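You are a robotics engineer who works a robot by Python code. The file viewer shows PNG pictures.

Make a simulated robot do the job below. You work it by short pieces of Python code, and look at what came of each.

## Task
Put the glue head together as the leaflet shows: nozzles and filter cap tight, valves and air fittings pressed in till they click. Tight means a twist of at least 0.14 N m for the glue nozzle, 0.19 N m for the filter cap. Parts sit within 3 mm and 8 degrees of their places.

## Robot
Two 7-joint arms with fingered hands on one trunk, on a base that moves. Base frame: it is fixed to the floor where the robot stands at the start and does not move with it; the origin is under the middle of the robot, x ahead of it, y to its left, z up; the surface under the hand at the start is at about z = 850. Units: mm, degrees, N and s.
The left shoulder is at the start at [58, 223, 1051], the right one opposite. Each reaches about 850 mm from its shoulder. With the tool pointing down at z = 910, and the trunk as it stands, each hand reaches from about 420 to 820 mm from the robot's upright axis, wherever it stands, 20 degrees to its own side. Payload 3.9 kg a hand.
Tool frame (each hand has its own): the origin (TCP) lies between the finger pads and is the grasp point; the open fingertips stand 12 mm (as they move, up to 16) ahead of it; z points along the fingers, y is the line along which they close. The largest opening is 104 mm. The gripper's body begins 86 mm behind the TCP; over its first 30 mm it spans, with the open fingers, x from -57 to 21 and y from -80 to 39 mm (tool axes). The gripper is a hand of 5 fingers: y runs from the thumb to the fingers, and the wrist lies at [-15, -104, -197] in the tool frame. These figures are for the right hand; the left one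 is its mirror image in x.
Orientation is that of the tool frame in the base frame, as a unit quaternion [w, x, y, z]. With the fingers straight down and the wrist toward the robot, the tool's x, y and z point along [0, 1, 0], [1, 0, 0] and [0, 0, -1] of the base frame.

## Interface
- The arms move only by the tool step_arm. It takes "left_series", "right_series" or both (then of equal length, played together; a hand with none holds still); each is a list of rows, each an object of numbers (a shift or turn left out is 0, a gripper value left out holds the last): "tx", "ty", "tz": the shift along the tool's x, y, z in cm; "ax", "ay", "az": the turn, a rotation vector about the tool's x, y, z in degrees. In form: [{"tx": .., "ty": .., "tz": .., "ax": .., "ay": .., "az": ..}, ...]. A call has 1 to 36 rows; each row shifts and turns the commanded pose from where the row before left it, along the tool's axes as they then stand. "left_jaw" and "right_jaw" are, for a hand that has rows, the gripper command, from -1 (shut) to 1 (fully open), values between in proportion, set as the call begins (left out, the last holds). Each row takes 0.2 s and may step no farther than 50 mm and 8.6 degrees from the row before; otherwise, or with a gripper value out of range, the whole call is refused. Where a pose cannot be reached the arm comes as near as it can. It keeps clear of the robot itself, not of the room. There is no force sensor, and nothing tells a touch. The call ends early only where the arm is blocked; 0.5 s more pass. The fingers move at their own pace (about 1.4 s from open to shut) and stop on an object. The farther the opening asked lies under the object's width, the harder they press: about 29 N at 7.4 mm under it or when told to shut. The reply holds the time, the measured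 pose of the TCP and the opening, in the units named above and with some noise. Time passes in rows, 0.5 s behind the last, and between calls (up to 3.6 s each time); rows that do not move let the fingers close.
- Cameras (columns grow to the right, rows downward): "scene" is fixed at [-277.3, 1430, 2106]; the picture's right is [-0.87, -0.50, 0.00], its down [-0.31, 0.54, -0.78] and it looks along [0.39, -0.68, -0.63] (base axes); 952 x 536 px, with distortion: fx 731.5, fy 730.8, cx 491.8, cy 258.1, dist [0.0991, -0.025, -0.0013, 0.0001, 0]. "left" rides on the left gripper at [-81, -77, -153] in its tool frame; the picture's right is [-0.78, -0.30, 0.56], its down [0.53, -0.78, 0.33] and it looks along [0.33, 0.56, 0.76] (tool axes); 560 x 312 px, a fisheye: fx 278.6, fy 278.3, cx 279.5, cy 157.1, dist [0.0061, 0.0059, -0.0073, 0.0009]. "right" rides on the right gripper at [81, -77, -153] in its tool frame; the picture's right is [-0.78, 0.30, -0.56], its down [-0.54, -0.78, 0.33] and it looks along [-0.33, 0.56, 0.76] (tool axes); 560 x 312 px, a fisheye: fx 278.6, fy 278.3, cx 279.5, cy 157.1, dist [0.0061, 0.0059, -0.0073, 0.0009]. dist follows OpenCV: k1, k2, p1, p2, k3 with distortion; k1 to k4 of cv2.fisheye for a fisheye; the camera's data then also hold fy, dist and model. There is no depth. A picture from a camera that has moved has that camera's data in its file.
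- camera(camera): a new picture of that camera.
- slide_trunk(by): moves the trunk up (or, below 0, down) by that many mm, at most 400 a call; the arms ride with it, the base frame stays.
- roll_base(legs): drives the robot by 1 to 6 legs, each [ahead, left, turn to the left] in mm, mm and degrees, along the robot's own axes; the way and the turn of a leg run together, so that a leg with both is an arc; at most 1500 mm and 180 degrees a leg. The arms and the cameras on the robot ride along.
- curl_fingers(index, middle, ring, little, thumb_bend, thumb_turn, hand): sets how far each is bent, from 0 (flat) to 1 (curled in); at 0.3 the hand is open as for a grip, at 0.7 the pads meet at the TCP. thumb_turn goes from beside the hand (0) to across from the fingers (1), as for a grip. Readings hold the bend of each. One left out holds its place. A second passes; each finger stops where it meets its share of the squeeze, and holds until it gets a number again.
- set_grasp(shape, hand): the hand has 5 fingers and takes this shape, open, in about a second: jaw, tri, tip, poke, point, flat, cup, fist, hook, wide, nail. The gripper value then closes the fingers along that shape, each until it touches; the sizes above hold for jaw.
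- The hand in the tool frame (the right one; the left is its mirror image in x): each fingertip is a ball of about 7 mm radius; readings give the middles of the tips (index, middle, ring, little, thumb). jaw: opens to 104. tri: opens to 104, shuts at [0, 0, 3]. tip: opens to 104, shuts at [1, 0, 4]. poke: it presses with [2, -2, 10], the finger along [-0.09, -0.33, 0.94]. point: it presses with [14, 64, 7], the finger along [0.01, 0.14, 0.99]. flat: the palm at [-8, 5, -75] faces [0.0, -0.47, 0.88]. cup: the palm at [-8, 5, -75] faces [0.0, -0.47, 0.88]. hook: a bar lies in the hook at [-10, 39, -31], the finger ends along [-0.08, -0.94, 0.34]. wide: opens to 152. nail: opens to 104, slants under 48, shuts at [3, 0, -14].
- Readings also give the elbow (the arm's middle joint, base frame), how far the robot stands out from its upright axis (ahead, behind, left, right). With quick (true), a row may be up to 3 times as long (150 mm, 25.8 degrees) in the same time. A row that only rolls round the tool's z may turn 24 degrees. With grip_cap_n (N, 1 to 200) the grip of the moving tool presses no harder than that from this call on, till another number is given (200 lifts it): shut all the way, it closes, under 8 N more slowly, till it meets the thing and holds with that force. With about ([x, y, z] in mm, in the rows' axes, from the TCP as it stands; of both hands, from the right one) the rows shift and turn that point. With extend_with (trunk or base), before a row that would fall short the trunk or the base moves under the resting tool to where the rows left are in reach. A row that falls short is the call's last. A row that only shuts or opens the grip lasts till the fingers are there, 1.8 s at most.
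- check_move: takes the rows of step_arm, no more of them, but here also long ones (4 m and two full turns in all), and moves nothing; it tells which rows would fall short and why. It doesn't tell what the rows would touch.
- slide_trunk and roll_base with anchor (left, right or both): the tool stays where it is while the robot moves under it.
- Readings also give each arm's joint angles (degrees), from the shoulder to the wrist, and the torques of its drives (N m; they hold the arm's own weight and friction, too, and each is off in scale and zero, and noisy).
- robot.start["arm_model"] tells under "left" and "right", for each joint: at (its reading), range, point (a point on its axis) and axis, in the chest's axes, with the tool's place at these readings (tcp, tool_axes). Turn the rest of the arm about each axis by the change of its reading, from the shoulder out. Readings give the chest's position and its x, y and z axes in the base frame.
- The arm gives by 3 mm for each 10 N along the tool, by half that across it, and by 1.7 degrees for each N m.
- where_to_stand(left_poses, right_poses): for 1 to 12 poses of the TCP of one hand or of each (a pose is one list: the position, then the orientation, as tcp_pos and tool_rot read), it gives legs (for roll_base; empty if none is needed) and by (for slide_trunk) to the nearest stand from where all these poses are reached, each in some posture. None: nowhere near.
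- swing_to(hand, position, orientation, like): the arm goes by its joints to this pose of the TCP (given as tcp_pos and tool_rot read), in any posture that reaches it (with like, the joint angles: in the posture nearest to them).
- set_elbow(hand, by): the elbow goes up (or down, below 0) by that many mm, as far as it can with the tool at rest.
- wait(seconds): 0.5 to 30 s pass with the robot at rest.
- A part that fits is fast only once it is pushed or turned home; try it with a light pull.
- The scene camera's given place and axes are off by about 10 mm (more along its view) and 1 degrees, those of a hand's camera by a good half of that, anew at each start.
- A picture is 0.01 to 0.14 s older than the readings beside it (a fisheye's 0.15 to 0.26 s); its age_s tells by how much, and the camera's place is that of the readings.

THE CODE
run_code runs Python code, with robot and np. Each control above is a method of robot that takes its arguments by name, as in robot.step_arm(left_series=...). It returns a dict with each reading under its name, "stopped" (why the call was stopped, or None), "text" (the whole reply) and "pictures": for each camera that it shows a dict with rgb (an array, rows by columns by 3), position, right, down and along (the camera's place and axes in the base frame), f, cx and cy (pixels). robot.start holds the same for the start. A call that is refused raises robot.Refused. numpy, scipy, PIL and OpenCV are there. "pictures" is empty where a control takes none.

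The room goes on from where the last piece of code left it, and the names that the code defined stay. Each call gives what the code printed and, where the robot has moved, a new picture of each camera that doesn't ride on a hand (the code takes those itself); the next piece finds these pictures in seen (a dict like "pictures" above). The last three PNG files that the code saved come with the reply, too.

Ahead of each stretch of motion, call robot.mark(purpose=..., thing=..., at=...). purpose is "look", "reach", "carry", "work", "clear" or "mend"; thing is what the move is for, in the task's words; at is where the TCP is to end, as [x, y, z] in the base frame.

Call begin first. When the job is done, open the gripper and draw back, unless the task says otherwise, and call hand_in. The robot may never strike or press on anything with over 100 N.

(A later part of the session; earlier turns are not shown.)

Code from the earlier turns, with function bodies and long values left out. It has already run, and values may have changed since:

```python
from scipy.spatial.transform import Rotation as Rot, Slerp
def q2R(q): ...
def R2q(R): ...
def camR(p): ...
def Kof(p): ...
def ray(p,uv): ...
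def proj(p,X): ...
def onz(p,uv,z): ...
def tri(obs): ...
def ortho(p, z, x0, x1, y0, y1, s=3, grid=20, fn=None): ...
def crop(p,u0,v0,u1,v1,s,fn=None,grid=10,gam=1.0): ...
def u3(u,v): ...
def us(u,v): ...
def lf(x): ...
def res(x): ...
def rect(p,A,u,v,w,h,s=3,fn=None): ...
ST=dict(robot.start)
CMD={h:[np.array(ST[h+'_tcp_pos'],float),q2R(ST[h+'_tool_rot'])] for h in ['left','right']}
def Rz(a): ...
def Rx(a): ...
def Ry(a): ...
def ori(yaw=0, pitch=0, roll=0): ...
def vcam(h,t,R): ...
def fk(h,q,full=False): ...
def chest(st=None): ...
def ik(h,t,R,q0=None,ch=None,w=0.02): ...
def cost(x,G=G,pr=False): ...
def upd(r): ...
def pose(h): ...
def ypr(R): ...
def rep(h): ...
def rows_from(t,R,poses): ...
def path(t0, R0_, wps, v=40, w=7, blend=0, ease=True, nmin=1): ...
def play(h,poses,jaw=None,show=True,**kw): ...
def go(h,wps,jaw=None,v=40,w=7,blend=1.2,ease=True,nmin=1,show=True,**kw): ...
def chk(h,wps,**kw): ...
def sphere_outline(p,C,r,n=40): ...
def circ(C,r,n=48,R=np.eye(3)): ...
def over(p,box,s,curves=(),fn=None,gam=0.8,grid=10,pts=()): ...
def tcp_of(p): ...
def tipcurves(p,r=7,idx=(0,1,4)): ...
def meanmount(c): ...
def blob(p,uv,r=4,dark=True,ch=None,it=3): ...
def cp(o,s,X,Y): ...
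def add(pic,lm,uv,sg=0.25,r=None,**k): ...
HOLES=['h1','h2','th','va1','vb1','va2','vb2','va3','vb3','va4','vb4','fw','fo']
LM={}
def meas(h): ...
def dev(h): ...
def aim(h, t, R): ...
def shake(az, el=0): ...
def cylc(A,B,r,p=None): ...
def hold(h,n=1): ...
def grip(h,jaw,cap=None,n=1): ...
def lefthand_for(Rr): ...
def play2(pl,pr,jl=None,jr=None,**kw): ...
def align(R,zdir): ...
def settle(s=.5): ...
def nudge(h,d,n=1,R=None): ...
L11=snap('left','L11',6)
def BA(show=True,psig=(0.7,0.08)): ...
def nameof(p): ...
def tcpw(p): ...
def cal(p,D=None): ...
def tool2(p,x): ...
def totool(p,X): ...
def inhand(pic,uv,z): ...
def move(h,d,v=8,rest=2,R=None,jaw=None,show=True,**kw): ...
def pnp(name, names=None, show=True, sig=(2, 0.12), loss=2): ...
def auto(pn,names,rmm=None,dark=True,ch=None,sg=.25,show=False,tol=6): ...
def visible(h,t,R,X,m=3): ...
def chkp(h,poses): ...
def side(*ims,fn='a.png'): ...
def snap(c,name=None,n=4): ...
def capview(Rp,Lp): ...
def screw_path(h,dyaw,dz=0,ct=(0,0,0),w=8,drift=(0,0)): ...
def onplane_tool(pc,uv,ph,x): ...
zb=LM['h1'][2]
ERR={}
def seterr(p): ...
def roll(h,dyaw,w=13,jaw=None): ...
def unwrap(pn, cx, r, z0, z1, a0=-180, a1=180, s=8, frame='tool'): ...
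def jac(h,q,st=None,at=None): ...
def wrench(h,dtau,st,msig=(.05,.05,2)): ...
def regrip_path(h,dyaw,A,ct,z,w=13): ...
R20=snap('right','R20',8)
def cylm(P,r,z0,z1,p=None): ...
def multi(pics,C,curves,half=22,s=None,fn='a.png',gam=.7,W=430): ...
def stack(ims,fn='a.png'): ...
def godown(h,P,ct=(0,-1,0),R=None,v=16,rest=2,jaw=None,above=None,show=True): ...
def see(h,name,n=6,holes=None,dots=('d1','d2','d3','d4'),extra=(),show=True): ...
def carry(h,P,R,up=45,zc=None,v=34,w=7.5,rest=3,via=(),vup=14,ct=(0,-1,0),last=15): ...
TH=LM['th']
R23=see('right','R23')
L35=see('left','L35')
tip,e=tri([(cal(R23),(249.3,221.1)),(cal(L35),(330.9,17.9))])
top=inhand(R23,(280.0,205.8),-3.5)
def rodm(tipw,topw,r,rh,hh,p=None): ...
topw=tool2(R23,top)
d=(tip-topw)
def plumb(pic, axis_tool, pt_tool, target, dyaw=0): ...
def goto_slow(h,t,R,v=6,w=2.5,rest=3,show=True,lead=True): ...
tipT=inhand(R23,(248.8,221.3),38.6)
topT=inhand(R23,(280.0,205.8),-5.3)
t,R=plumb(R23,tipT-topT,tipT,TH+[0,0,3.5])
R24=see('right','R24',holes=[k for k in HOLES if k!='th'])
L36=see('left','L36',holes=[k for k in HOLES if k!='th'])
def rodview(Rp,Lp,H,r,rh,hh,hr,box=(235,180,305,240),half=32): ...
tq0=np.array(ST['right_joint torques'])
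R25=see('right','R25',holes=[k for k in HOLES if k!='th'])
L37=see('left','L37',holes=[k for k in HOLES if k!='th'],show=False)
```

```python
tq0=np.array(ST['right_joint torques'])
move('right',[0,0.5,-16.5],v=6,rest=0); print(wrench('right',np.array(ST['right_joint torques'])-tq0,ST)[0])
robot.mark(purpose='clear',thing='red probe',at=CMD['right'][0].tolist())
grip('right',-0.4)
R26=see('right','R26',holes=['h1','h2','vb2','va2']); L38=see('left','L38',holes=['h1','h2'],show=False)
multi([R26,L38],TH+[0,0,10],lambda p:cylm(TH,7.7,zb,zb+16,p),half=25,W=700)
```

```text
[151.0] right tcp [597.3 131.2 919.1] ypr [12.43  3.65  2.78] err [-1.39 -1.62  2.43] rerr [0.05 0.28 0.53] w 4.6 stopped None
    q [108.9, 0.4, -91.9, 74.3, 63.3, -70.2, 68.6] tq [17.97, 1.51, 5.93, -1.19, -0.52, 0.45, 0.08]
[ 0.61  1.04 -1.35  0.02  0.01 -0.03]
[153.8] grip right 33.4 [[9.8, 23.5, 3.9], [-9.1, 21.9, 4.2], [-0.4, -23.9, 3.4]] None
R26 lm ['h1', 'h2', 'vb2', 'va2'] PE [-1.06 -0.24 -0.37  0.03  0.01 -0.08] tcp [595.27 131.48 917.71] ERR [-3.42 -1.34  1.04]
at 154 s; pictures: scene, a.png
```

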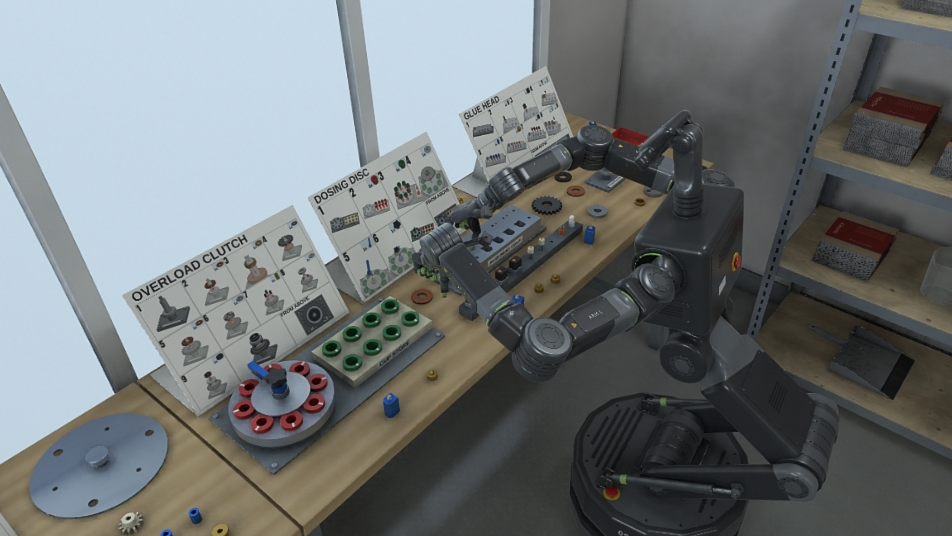

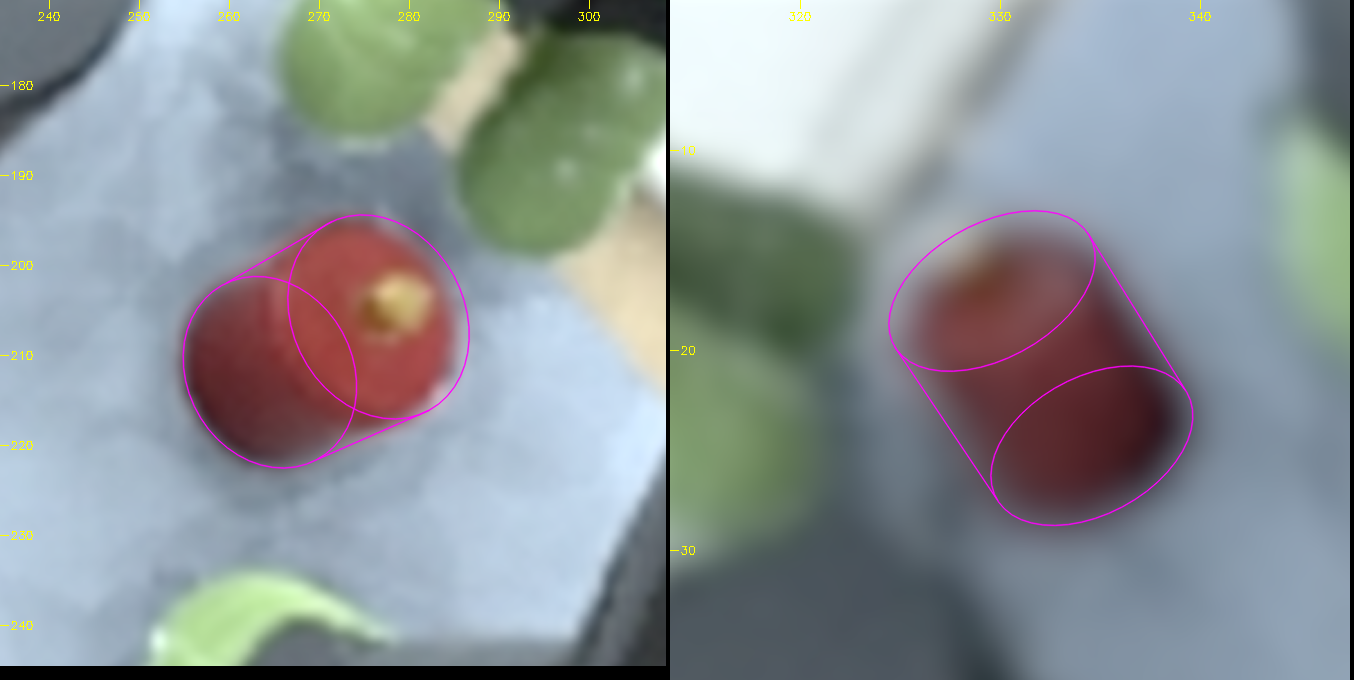

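```python
def reach(h,P,R,up=35,zc=None,above=32,v=34,w=7.5,ct=(0,-1,0),jaw=None,rest=3,via=(),stop=0,err=None,vdown=14):
    c,C=CMD[h]; e=ERR[h] if err is None else np.array(err); t=np.array(P,float)-R@np.array(ct,float)-e
    zc=zc or max(c[2]+up+8,t[2]+above+15)
    ps=path(c,C,[(np.array([c[0],c[1],max(zc,c[2]+1)]),C)]+list(via)+[(np.array([t[0],t[1],zc]),R),(t+[0,0,max(above,stop)],R)],v=v,w=w,blend=min(1.0,12/v*2))
    if stop<above: ps+=path(*ps[-1],[(t+[0,0,stop],R)],v=vdown)
    return play(h,ps+[ps[-1]]*rest,jaw)
W1,W2=LM['w1'],LM['w2']
robot.mark(purpose='reach',thing='white heater',at=[431,48,906])
reach('right',[W1[0],W1[1],906.3],ori(3),up=35,jaw=-0.35,err=[-1.3,-1.8,0.3])
R27=see('right','R27',holes=HOLES[:2]+HOLES[3:]); print(totool(R27,[W1[0],W1[1],909]))
over(cal(R27),(230,150,330,270),7,cylm(W1,8.5,894,909),'a.png',grid=5)
```

```text
[157.0] right tcp [431.6  47.1 907.3] ypr [ 3.24 -0.17 -0.16] err [-2.2  -3.23  1.3 ] rerr [-0.17  0.16  0.24] w 35.0 stopped None
    q [113.5, 12.5, -91.6, 115.7, 66.3, -91.9, 100.0] tq [14.86, 1.15, 6.1, -1.73, -0.59, -0.13, 0.0]
R27 lm ['h2', 'va1', 'vb1', 'va2', 'vb2', 'd2', 'd3', 'd4'] PE [-0.46 -0.53  0.06 -0.02 -0.03 -0.07] tcp [432.34  46.52 906.69] ERR [-1.45 -3.81  0.69]
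[ 2.   -0.74 -2.31]
at 157 s; pictures: scene, a.png
```

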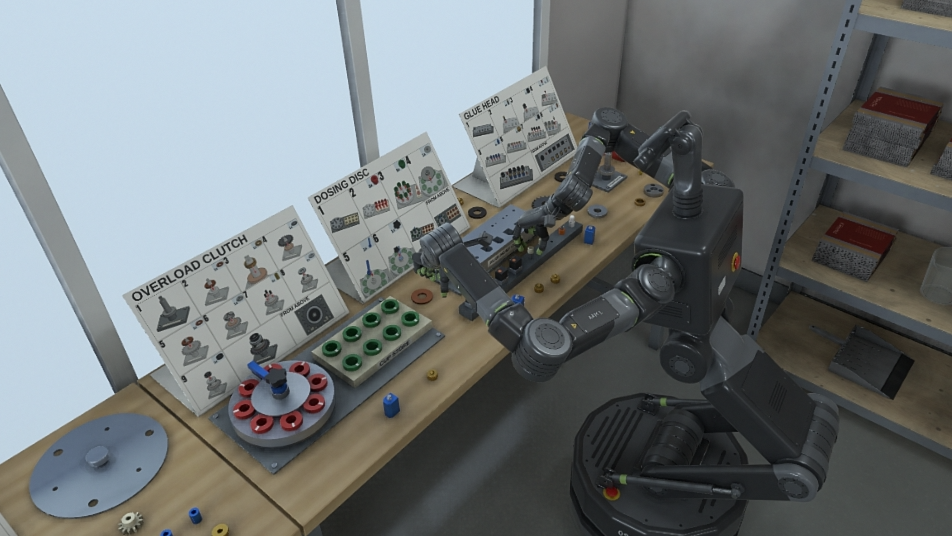

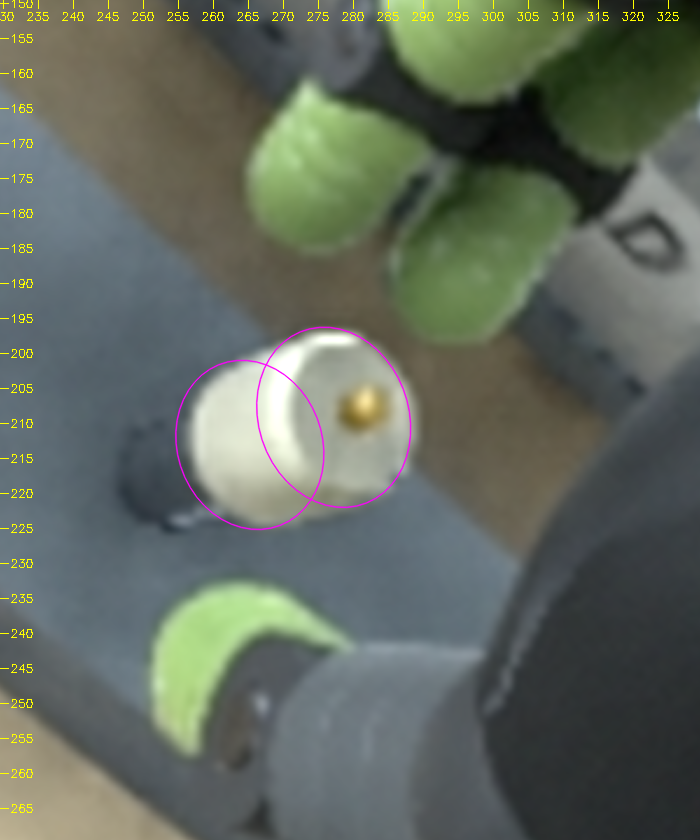

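```python
def gripn(h,dtool,cap,jaw=-1,n=6):
    ps=nudge(h,CMD[h][1]@np.array(dtool,float)); play(h,ps*(n+1),jaw,show=False,grip_cap_n=cap)
    print(f"[{ST['time']}] grip",h,ST[h+'_width'],[ST[h+'_fingertips'][i] for i in (0,1,4)],ST['stopped'])
gripn('right',[2.0,0,0.5],10)
H1,H2=LM['h1'],LM['h2']
robot.mark(purpose='carry',thing='white heater',at=[542,196,966])
ERR['right']=np.array([-2.2,-1.0,0.5])
carry('right',[H1[0],H1[1],968],ori(45),up=45)
R28=see('right','R28',holes=['h2','vb1','va1']); L39=see('left','L39',holes=['h2','va1','vb1']); print(ST['right_fingertips'])
side(over(cal(R28),(215,170,315,250),9,[circ(H1,5.3)],grid=5),multi([L39],H1+[0,0,35],[circ(H1,5.3)],half=45,fn=None,W=800))
```

```text
[158.9] grip right 7.7 [[8.9, 8.7, 3.9], [-9.0, 7.6, 4.2], [0.4, -14.6, 3.3]] None
[162.3] right tcp [541.7 195.9 967.8] ypr [45.33  0.09 -0.21] err [-3.16 -1.62  0.3 ] rerr [-0.09 -0.21  0.33] w 7.6 stopped None
    q [112.0, -5.1, -85.1, 67.5, 81.4, -65.5, 31.2] tq [17.98, 1.72, 6.1, -1.38, -0.22, 0.67, 0.04]
R28 lm ['va1', 'd1', 'd2', 'd3'] PE [-1.09 -0.57 -0.05  0.15  0.09 -0.05] tcp [542.09 195.03 967.86] ERR [-2.77 -2.5   0.36]
L39 lm ['h2', 'd1', 'd2', 'd3', 'd4'] PE [-0.32 -0.98  1.39 -0.03  0.03  0.  ] tcp [498.38 374.23 995.16] ERR [-1.62 -0.77  5.16]
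[[9.5, 9.8, 3.4], [-9.1, 6.3, 3.7], [-24.8, -3.9, -65.3], [-37.0, -5.2, -71.6], [0.4, -14.6, 3.3]]
at 162 s; pictures: scene, a.png
```

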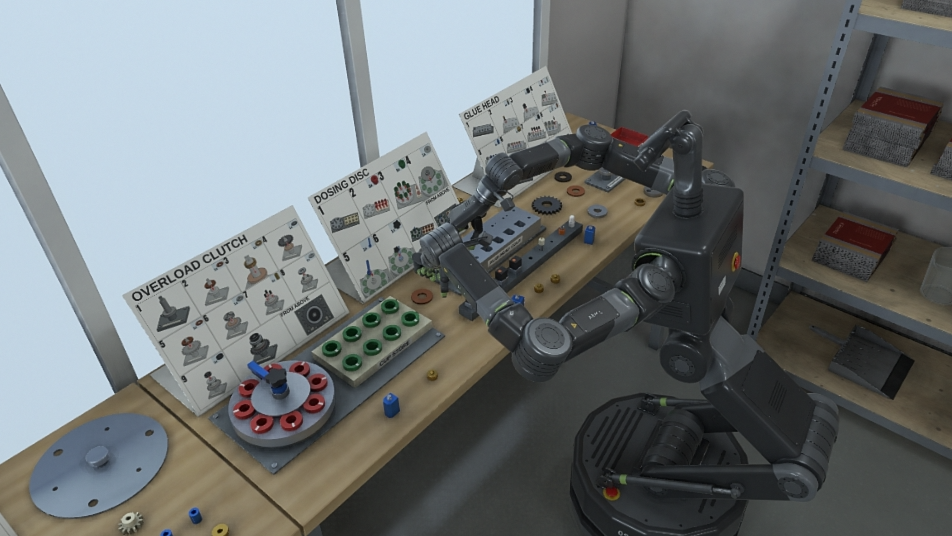

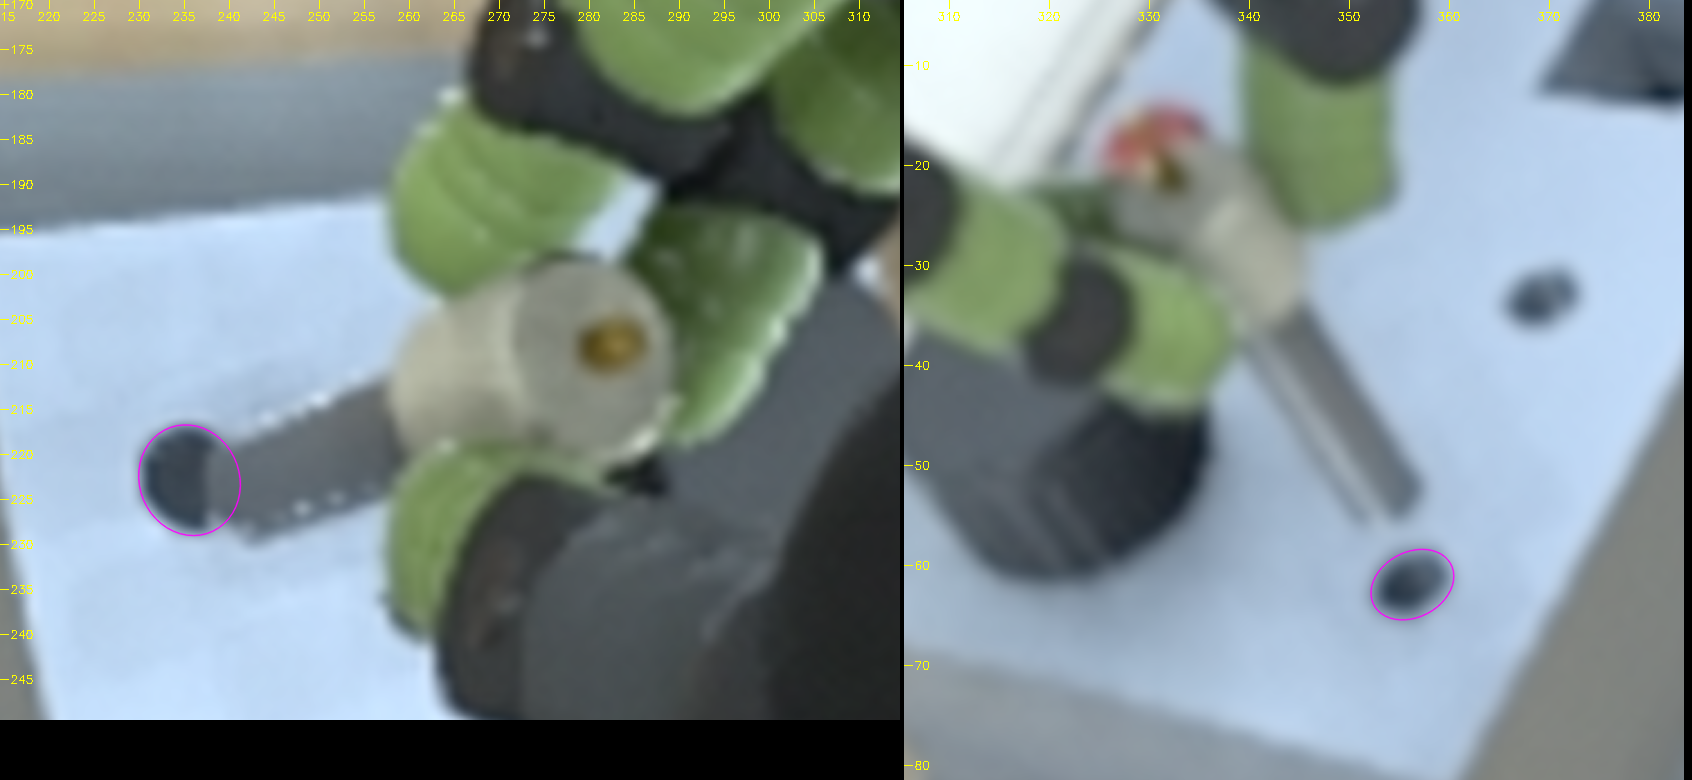

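```python
add('L39','h1',(356,62),r=6); add('R28','h1',(235.3,222.7),.3); pnp('L39'); pnp('R28')
tip,e=tri([(cal(R28),(242.7,224.1)),(cal(L39),(353.6,53.0))]); top,e2=tri([(cal(R28),(280.2,209.5)),(cal(L39),(332.8,22.7))])
tipT,topT=totool(R28,tip),totool(R28,top); print(tipT,topT,e,e2,np.linalg.norm(tip-top))
rodview(R28,L39,H1,4.7,8,14,5.3,box=(225,185,300,240),half=45)
```

```text
pnp L39 6 [-0.24 -1.08  1.18 -0.04  0.04 -0.01] rms 0.15
pnp R28 5 [-1.09 -0.62  0.07  0.16  0.08 -0.05] rms 0.23
[-0.33 -2.47 50.51] [ 0.43 -0.39 -3.46] [array([ 0.1, -0. ]), array([0.1, 0. ])] [array([ 0.3, -0.1]), array([0.2, 0.1])] 54.00916712365694
tip [540.69 193.1  917.46] off [-1.26 -2.71 14.08] top off [-0.45 -0.83 68.05]
at 162 s; pictures: a.png
```

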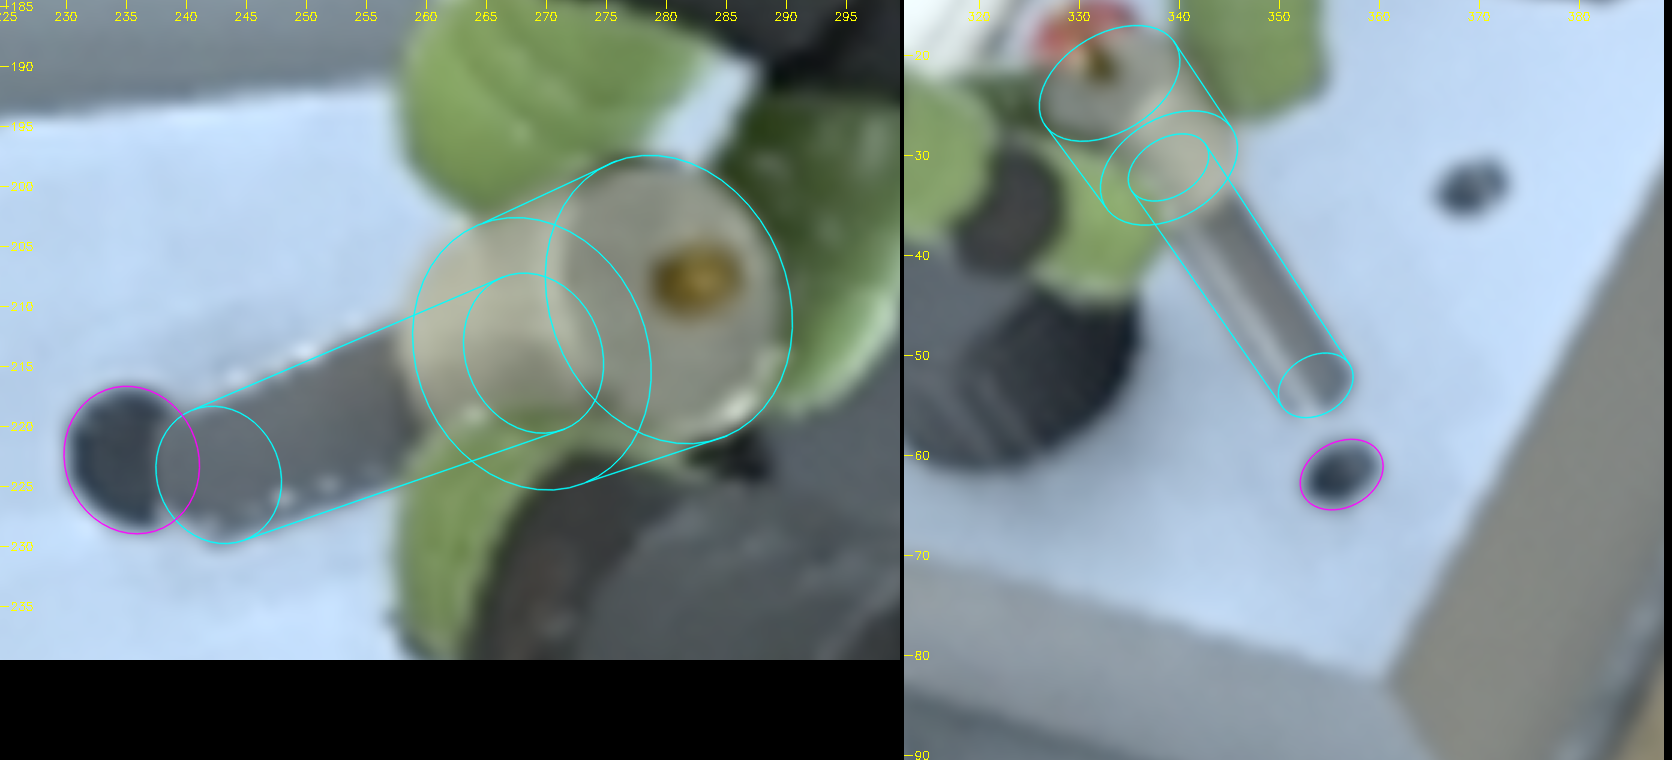

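```python
t,R=plumb(R28,tipT-topT,tipT,H1+[0,0,3.0]); goto_slow('right',t,R)
R29=see('right','R29',holes=['h2','vb1','va1']); L40=see('left','L40',holes=['h2'],show=False)
rodview(R29,L40,H1,4.7,8,14.5,5.3,box=(225,185,300,240),half=40)
```

```text
[163.9] right tcp [542.9 196.1 958.4] ypr [45.33  1.93  0.42] err [-2.46 -2.37  1.93] rerr [-0.34 -0.21  0.33] w 7.1 stopped None
    q [110.5, -3.8, -85.6, 70.1, 79.1, -63.0, 33.3] tq [18.43, 1.75, 6.46, -1.15, -0.28, 0.55, 0.06]
R29 lm ['va1', 'd1', 'd2', 'd3'] PE [-1.39  0.43 -0.23  0.15  0.08 -0.03] tcp [542.54 196.17 957.4 ] ERR [-2.82 -2.31  0.93]
tip [541.83 195.91 906.84] off [-0.12  0.09  3.46] top off [-0.05  0.25 57.47]
at 164 s; pictures: scene, a.png
```

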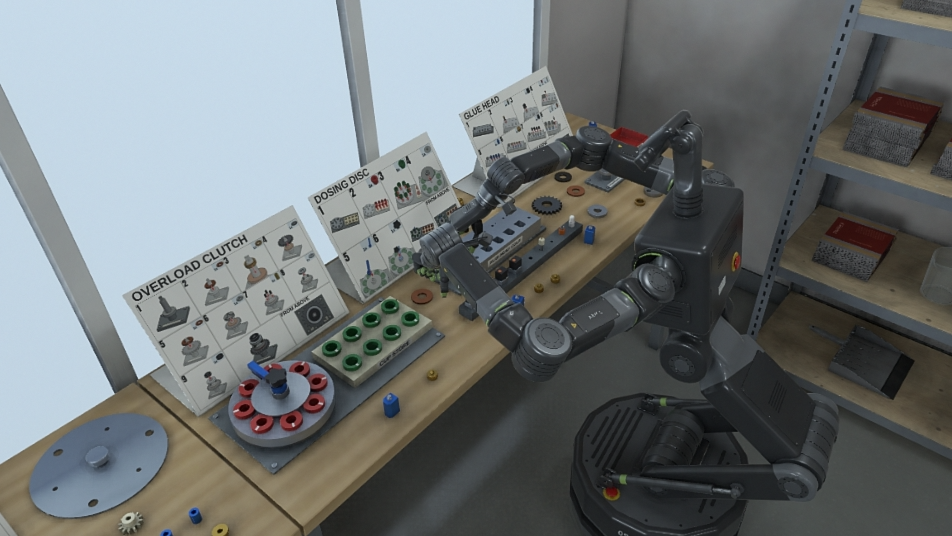

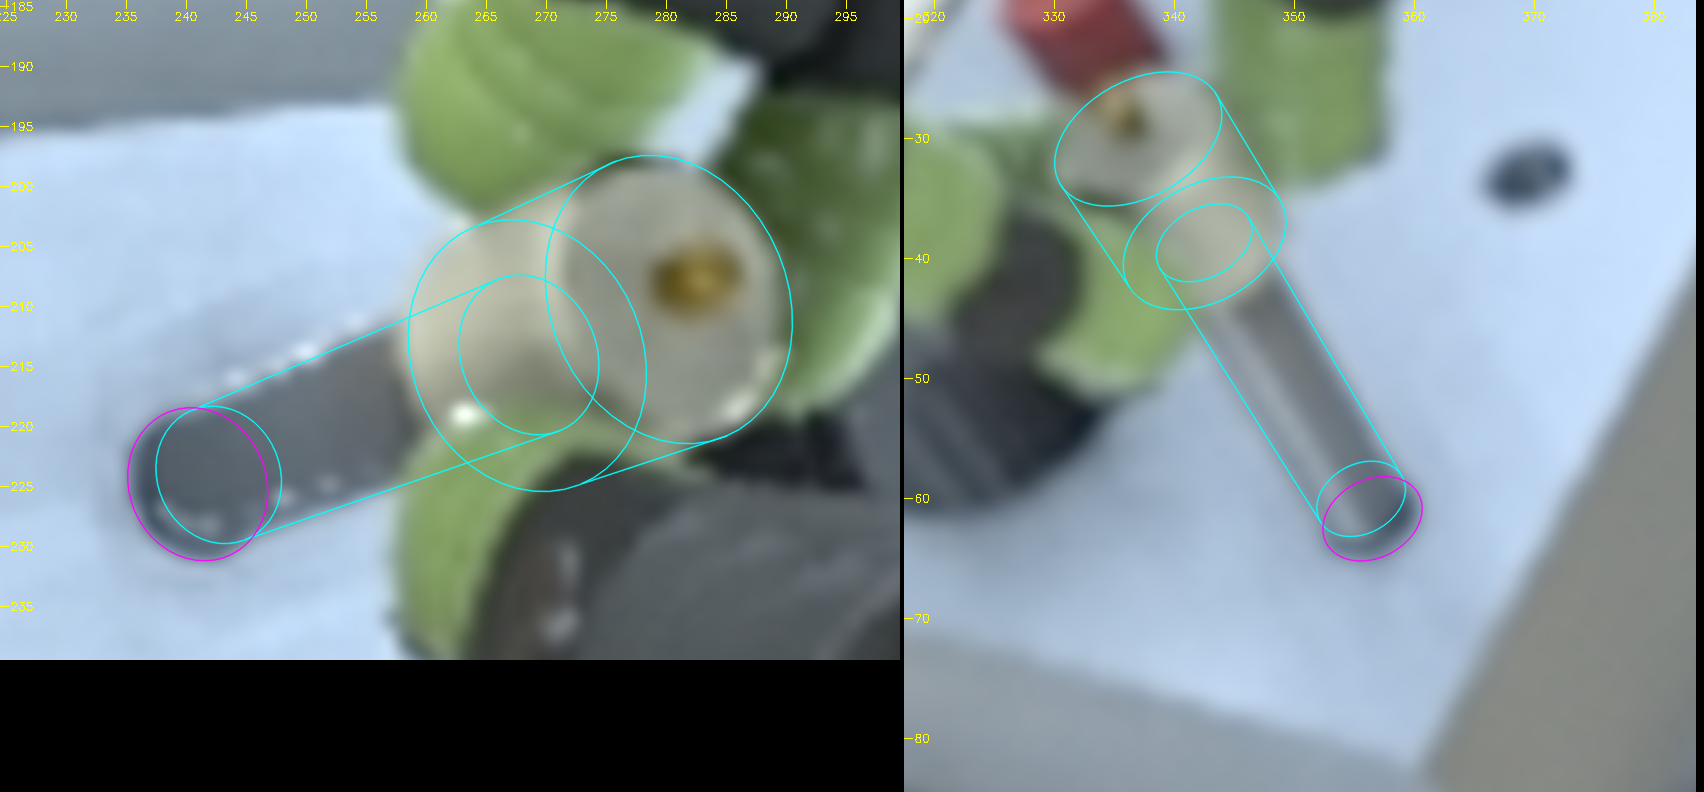

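```python
def probe_down(h,dz,v=4,lim=3.5,dxy=(0,0)):
    tq0=np.array(ST[h+'_joint torques']); e0=0.5*(meas(h)[0]+pose(h)[0])-CMD[h][0]
    move(h,[dxy[0],dxy[1],-dz],v=v,rest=0,show=False); F=wrench(h,np.array(ST[h+'_joint torques'])-tq0,ST)[0]; e1=0.5*(meas(h)[0]+pose(h)[0])-CMD[h][0]
    print(f"[{ST['time']}] down",dz,'F',F[:3],'derr',e1-e0,'w',ST[h+'_width']); return F[2]>-lim
ok=probe_down('right',10)
if ok:
    ok=probe_down('right',30,v=8)
if ok:
    robot.mark(purpose='clear',thing='white heater',at=CMD['right'][0].tolist()); grip('right',-0.4)
R30=see('right','R30',holes=['h2','vb1','va1']); L41=see('left','L41',holes=['h2'],show=False)
multi([R30,L41],H1+[0,0,10],lambda p:cylm(H1,8,zb,zb+14.5,p),half=25,W=600)
```

```text
[165.1] down 10 F [ 0.19  1.03 -0.61] derr [-0.01  0.98 -0.38] w 7.6
[166.6] down 30 F [-2.32  0.31 -0.81] derr [ 0.01 -0.41  0.05] w 7.6
[168.2] grip right 31.8 [[8.2, 23.1, 3.7], [-9.5, 23.3, 4.0], [0.1, -23.9, 2.9]] None
R30 lm ['va1', 'd1', 'd2', 'd3'] PE [-1.89  0.23 -0.58  0.18  0.07  0.05] tcp [541.18 196.43 917.5 ] ERR [-4.18 -2.05  1.03]
at 168 s; pictures: scene, a.png
```

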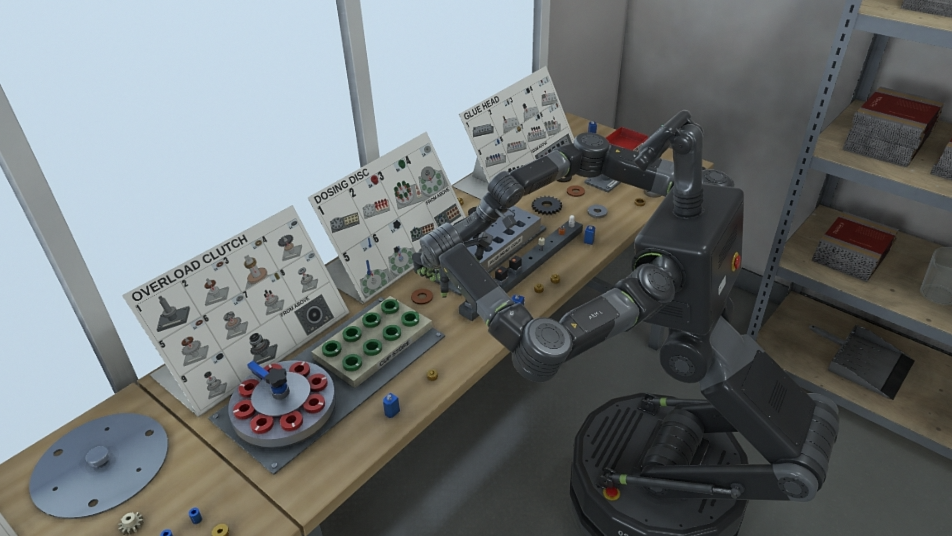

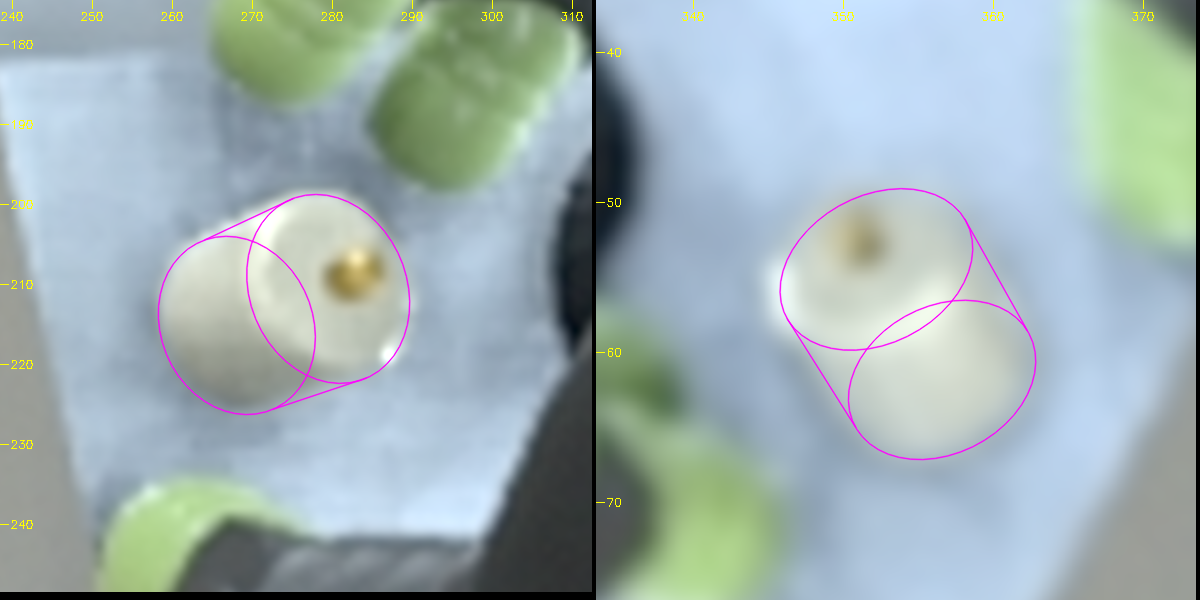

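```python
robot.mark(purpose='reach',thing='white heater',at=[424,1,906])
reach('right',[W2[0],W2[1],906.0],ori(3),up=35,jaw=-0.35,err=[-1.4,-3.4,0.6])
R31=see('right','R31',holes=HOLES[3:]); o=totool(R31,[W2[0],W2[1],909]); print(o)
a=over(cal(R31),(230,150,330,270),5,cylm(W2,8,895,909.5),grid=5)
gripn('right',[o[0]-0.1,0,0],10)
robot.mark(purpose='carry',thing='white heater',at=[539,150,968])
ERR['right']=np.array([-2.7,-2.0,0.5])
carry('right',[H2[0],H2[1],968],ori(15),up=45,ct=(-0.3,-2,0))
R32=see('right','R32',holes=['h2','vb1','va1','va2','vb2']); L42=see('left','L42',holes=['h2','va1','vb1']); print(ST['right_fingertips'])
side(a,over(cal(R32),(225,185,300,240),9,[circ(H2,5.3)],grid=5),multi([L42],H2+[0,0,35],[circ(H2,5.3)],half=45,fn=None,W=700))
```

```text
[171.7] right tcp [425.    1.6 906.9] ypr [ 3.4  -0.08  0.08] err [-1.28 -2.79  1.5 ] rerr [0.08 0.08 0.4 ] w 33.0 stopped None
    q [117.4, 20.7, -94.5, 123.4, 68.0, -88.6, 100.6] tq [14.91, 1.03, 5.87, -2.22, -0.59, -0.15, 0.02]
R31 lm ['va1', 'vb1', 'va2', 'vb2', 'va3', 'vb3', 'd3', 'd4'] PE [-0.03 -0.72  0.96  0.04 -0.03 -0.02] tcp [424.93   1.04 906.26] ERR [-1.35 -3.35  0.86]
[-0.04 -1.05 -2.74]
[174.3] grip right 7.9 [[8.6, 8.3, 4.2], [-8.7, 9.1, 4.3], [0.7, -13.6, 2.0]] None
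[177.5] right tcp [540.5 151.8 968.9] ypr [15.28 -0.14  0.18] err [-2.7  -0.62  1.4 ] rerr [0.14 0.18 0.27] w 7.9 stopped None
    q [116.9, -2.6, -90.0, 76.9, 73.0, -77.4, 67.6] tq [17.41, 2.52, 6.33, -1.94, -0.67, 0.31, 0.03]
R32 lm ['d1', 'd2', 'd3'] PE [-0.3  -1.65  0.7   0.03 -0.   -0.  ] tcp [540.4  150.41 969.89] ERR [-2.8  -2.01  2.39]
L42 lm ['h2', 'd1', 'd2', 'd3', 'd4'] PE [-0.45 -1.26  1.49 -0.03  0.03 -0.01] tcp [498.36 374.02 995.27] ERR [-1.64 -0.98  5.27]
[[8.6, 8.3, 4.2], [-8.7, 9.1, 4.3], [-24.2, -4.1, -65.3], [-37.0, -6.0, -71.0], [0.5, -13.6, 2.0]]
at 177 s; pictures: scene, a.png
```

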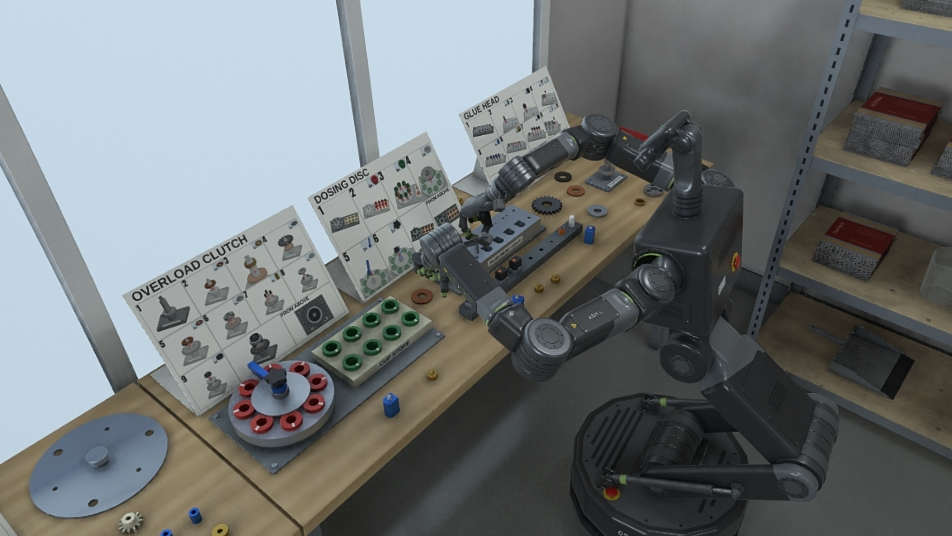

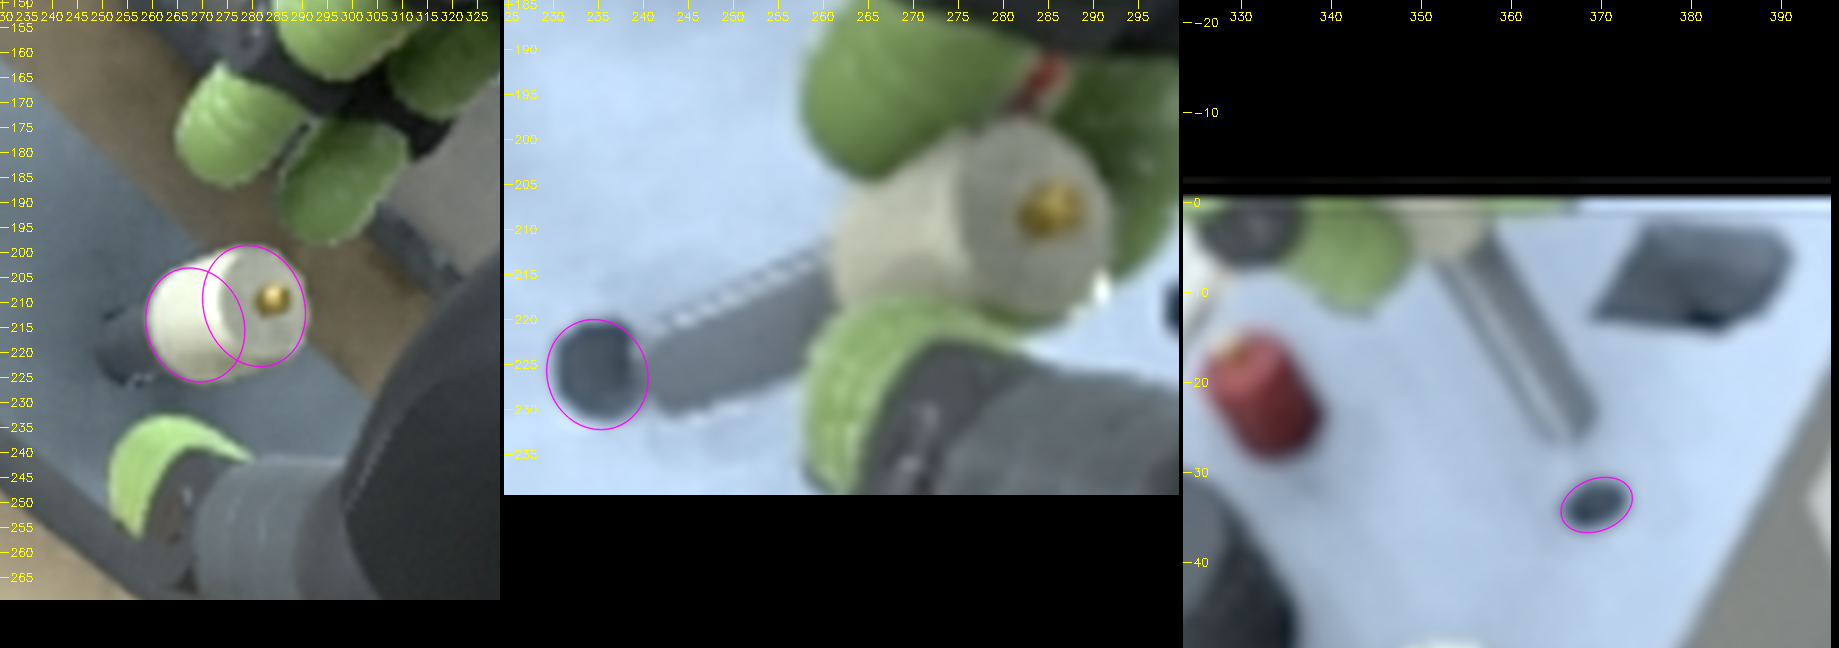

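```python
add('R32','h2',(235.2,225.7),.2); pnp('R32')
tip,e=tri([(cal(R32),(245.2,225.0)),(cal(L42),(366.3,24.0))]); tipT=totool(R32,tip); topT=inhand(R32,(282.6,209.5),tipT[2]-54); print(tipT,topT,e)
t,R=plumb(R32,tipT-topT,tipT,H2+[0,0,3.0]); goto_slow('right',t,R)
R33=see('right','R33',holes=['vb1','va1','va2','vb2']); L43=see('left','L43',holes=[],show=False)
rodview(R33,L43,H2,4.7,8,14.5,5.3,box=(225,185,300,240),half=40)
```

```text
pnp R32 4 [-0.41 -1.78  0.34  0.07  0.03 -0.07] rms 0.19
[-2.57 -2.58 50.59] [-1.1   0.33 -3.41] [array([-0.2,  0.5]), array([-0.3, -0. ])]
[178.9] right tcp [539.7 151.4 957.1] ypr [15.17  3.13  1.38] err [-1.41 -1.46  2.03] rerr [ 0.14 -0.02  0.21] w 7.9 stopped None
    q [115.6, -0.9, -91.2, 81.7, 68.5, -75.1, 72.5] tq [17.33, 2.55, 6.08, -2.04, -0.65, 0.23, 0.02]
R33 lm ['d1', 'd2', 'd3'] PE [-0.58  0.65  0.28  0.04 -0.    0.01] tcp [539.14 151.27 956.4 ] ERR [-1.96 -1.59  1.33]
tip [539.61 150.1  905.7 ] off [0.96 0.48 2.31] top off [ 0.95  0.55 56.4 ]
at 179 s; pictures: scene, a.png
```

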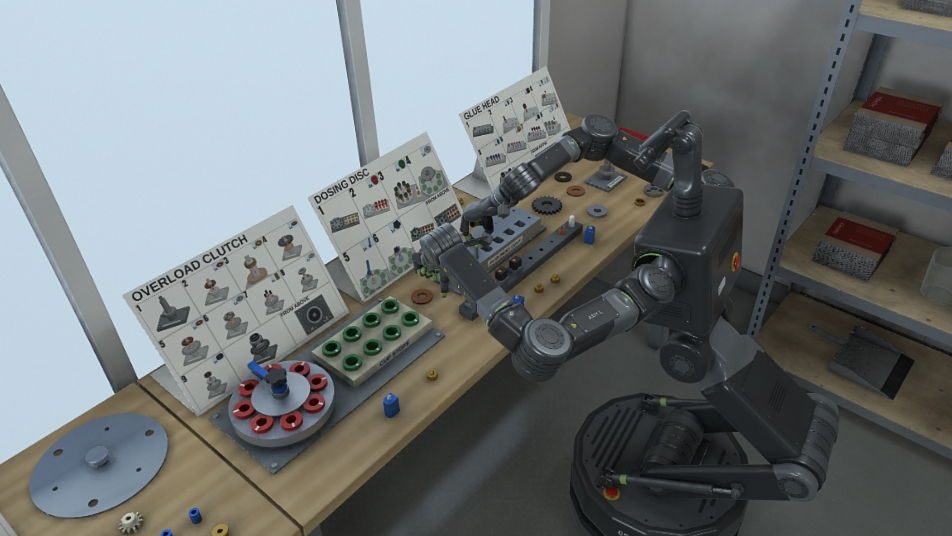

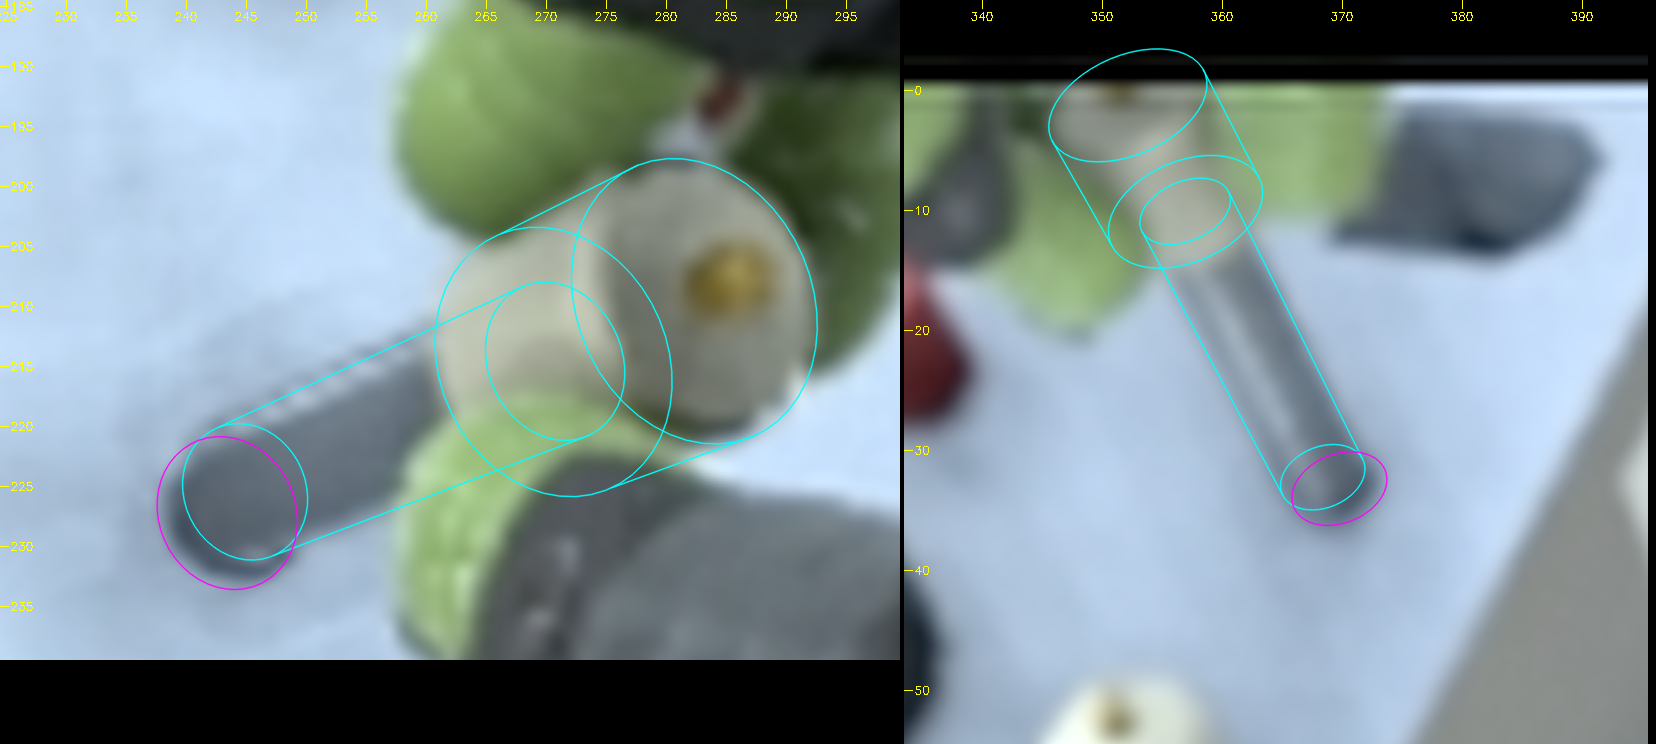

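```python
def probe_down(h,dz,v=4,lim=3.5,dxy=None):
    tq0=np.array(ST[h+'_joint torques']); e0=0.5*(meas(h)[0]+pose(h)[0])-CMD[h][0]
    c,C=CMD[h]; ps=[]
    if dxy is not None: c=c+[dxy[0],dxy[1],0]; ps=[(c,C),(c-[0,0,.5],C)]; 
    ps+=path(ps[-1][0] if ps else c,C,[(c-[0,0,dz],C)],v=v); play(h,ps,show=False)
    F=wrench(h,np.array(ST[h+'_joint torques'])-tq0,ST)[0]; e1=0.5*(meas(h)[0]+pose(h)[0])-CMD[h][0]
    print(f"[{ST['time']}] down",dz,'F',F[:3],'derr',e1-e0,'w',ST[h+'_width']); return F[2]>-lim
ok=probe_down('right',9,dxy=(-0.8,-0.3))
if ok: ok=probe_down('right',30,v=8)
if ok:
    robot.mark(purpose='clear',thing='white heater',at=CMD['right'][0].tolist()); grip('right',-0.4)
R34=see('right','R34',holes=['vb1','va1']); L44=see('left','L44',holes=[],show=False)
multi([R34,L44],H2+[0,0,10],lambda p:cylm(H2,8,zb,zb+14.5,p),half=25,W=500)
# block frame and pockets
u=LM['va1']-LM['va4']; u/=np.linalg.norm(u); BY=np.degrees(np.arctan2(-u[0],u[1])); print('block yaw',BY,np.linalg.norm(LM['va1']-LM['va4'])/3)
a=ortho(cal(L11),zb,490,610,-110,130,4,10); b=ortho(cal(R20),zb,490,610,-110,130,4,10); stack([a,b],'b.png')
```

```text
[180.4] down 9 F [ 0.23  0.67 -0.73] derr [-0.42 -0.07  0.41] w 8.9
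[182.0] down 30 F [-3.58 -1.01 -0.26] derr [ 0.48 -0.79 -0.31] w 8.2
[183.5] grip right 33.3 [[8.2, 22.4, 4.7], [-7.4, 23.6, 3.9], [-0.3, -24.7, 3.2]] None
R34 lm ['d1', 'd2', 'd3'] PE [-1.    1.   -0.13  0.06 -0.01  0.03] tcp [537.73 150.99 917.71] ERR [-2.58 -1.57  1.64]
block yaw -9.030472441593572 47.94697897648576
at 184 s; pictures: scene, a.png, b.png
```

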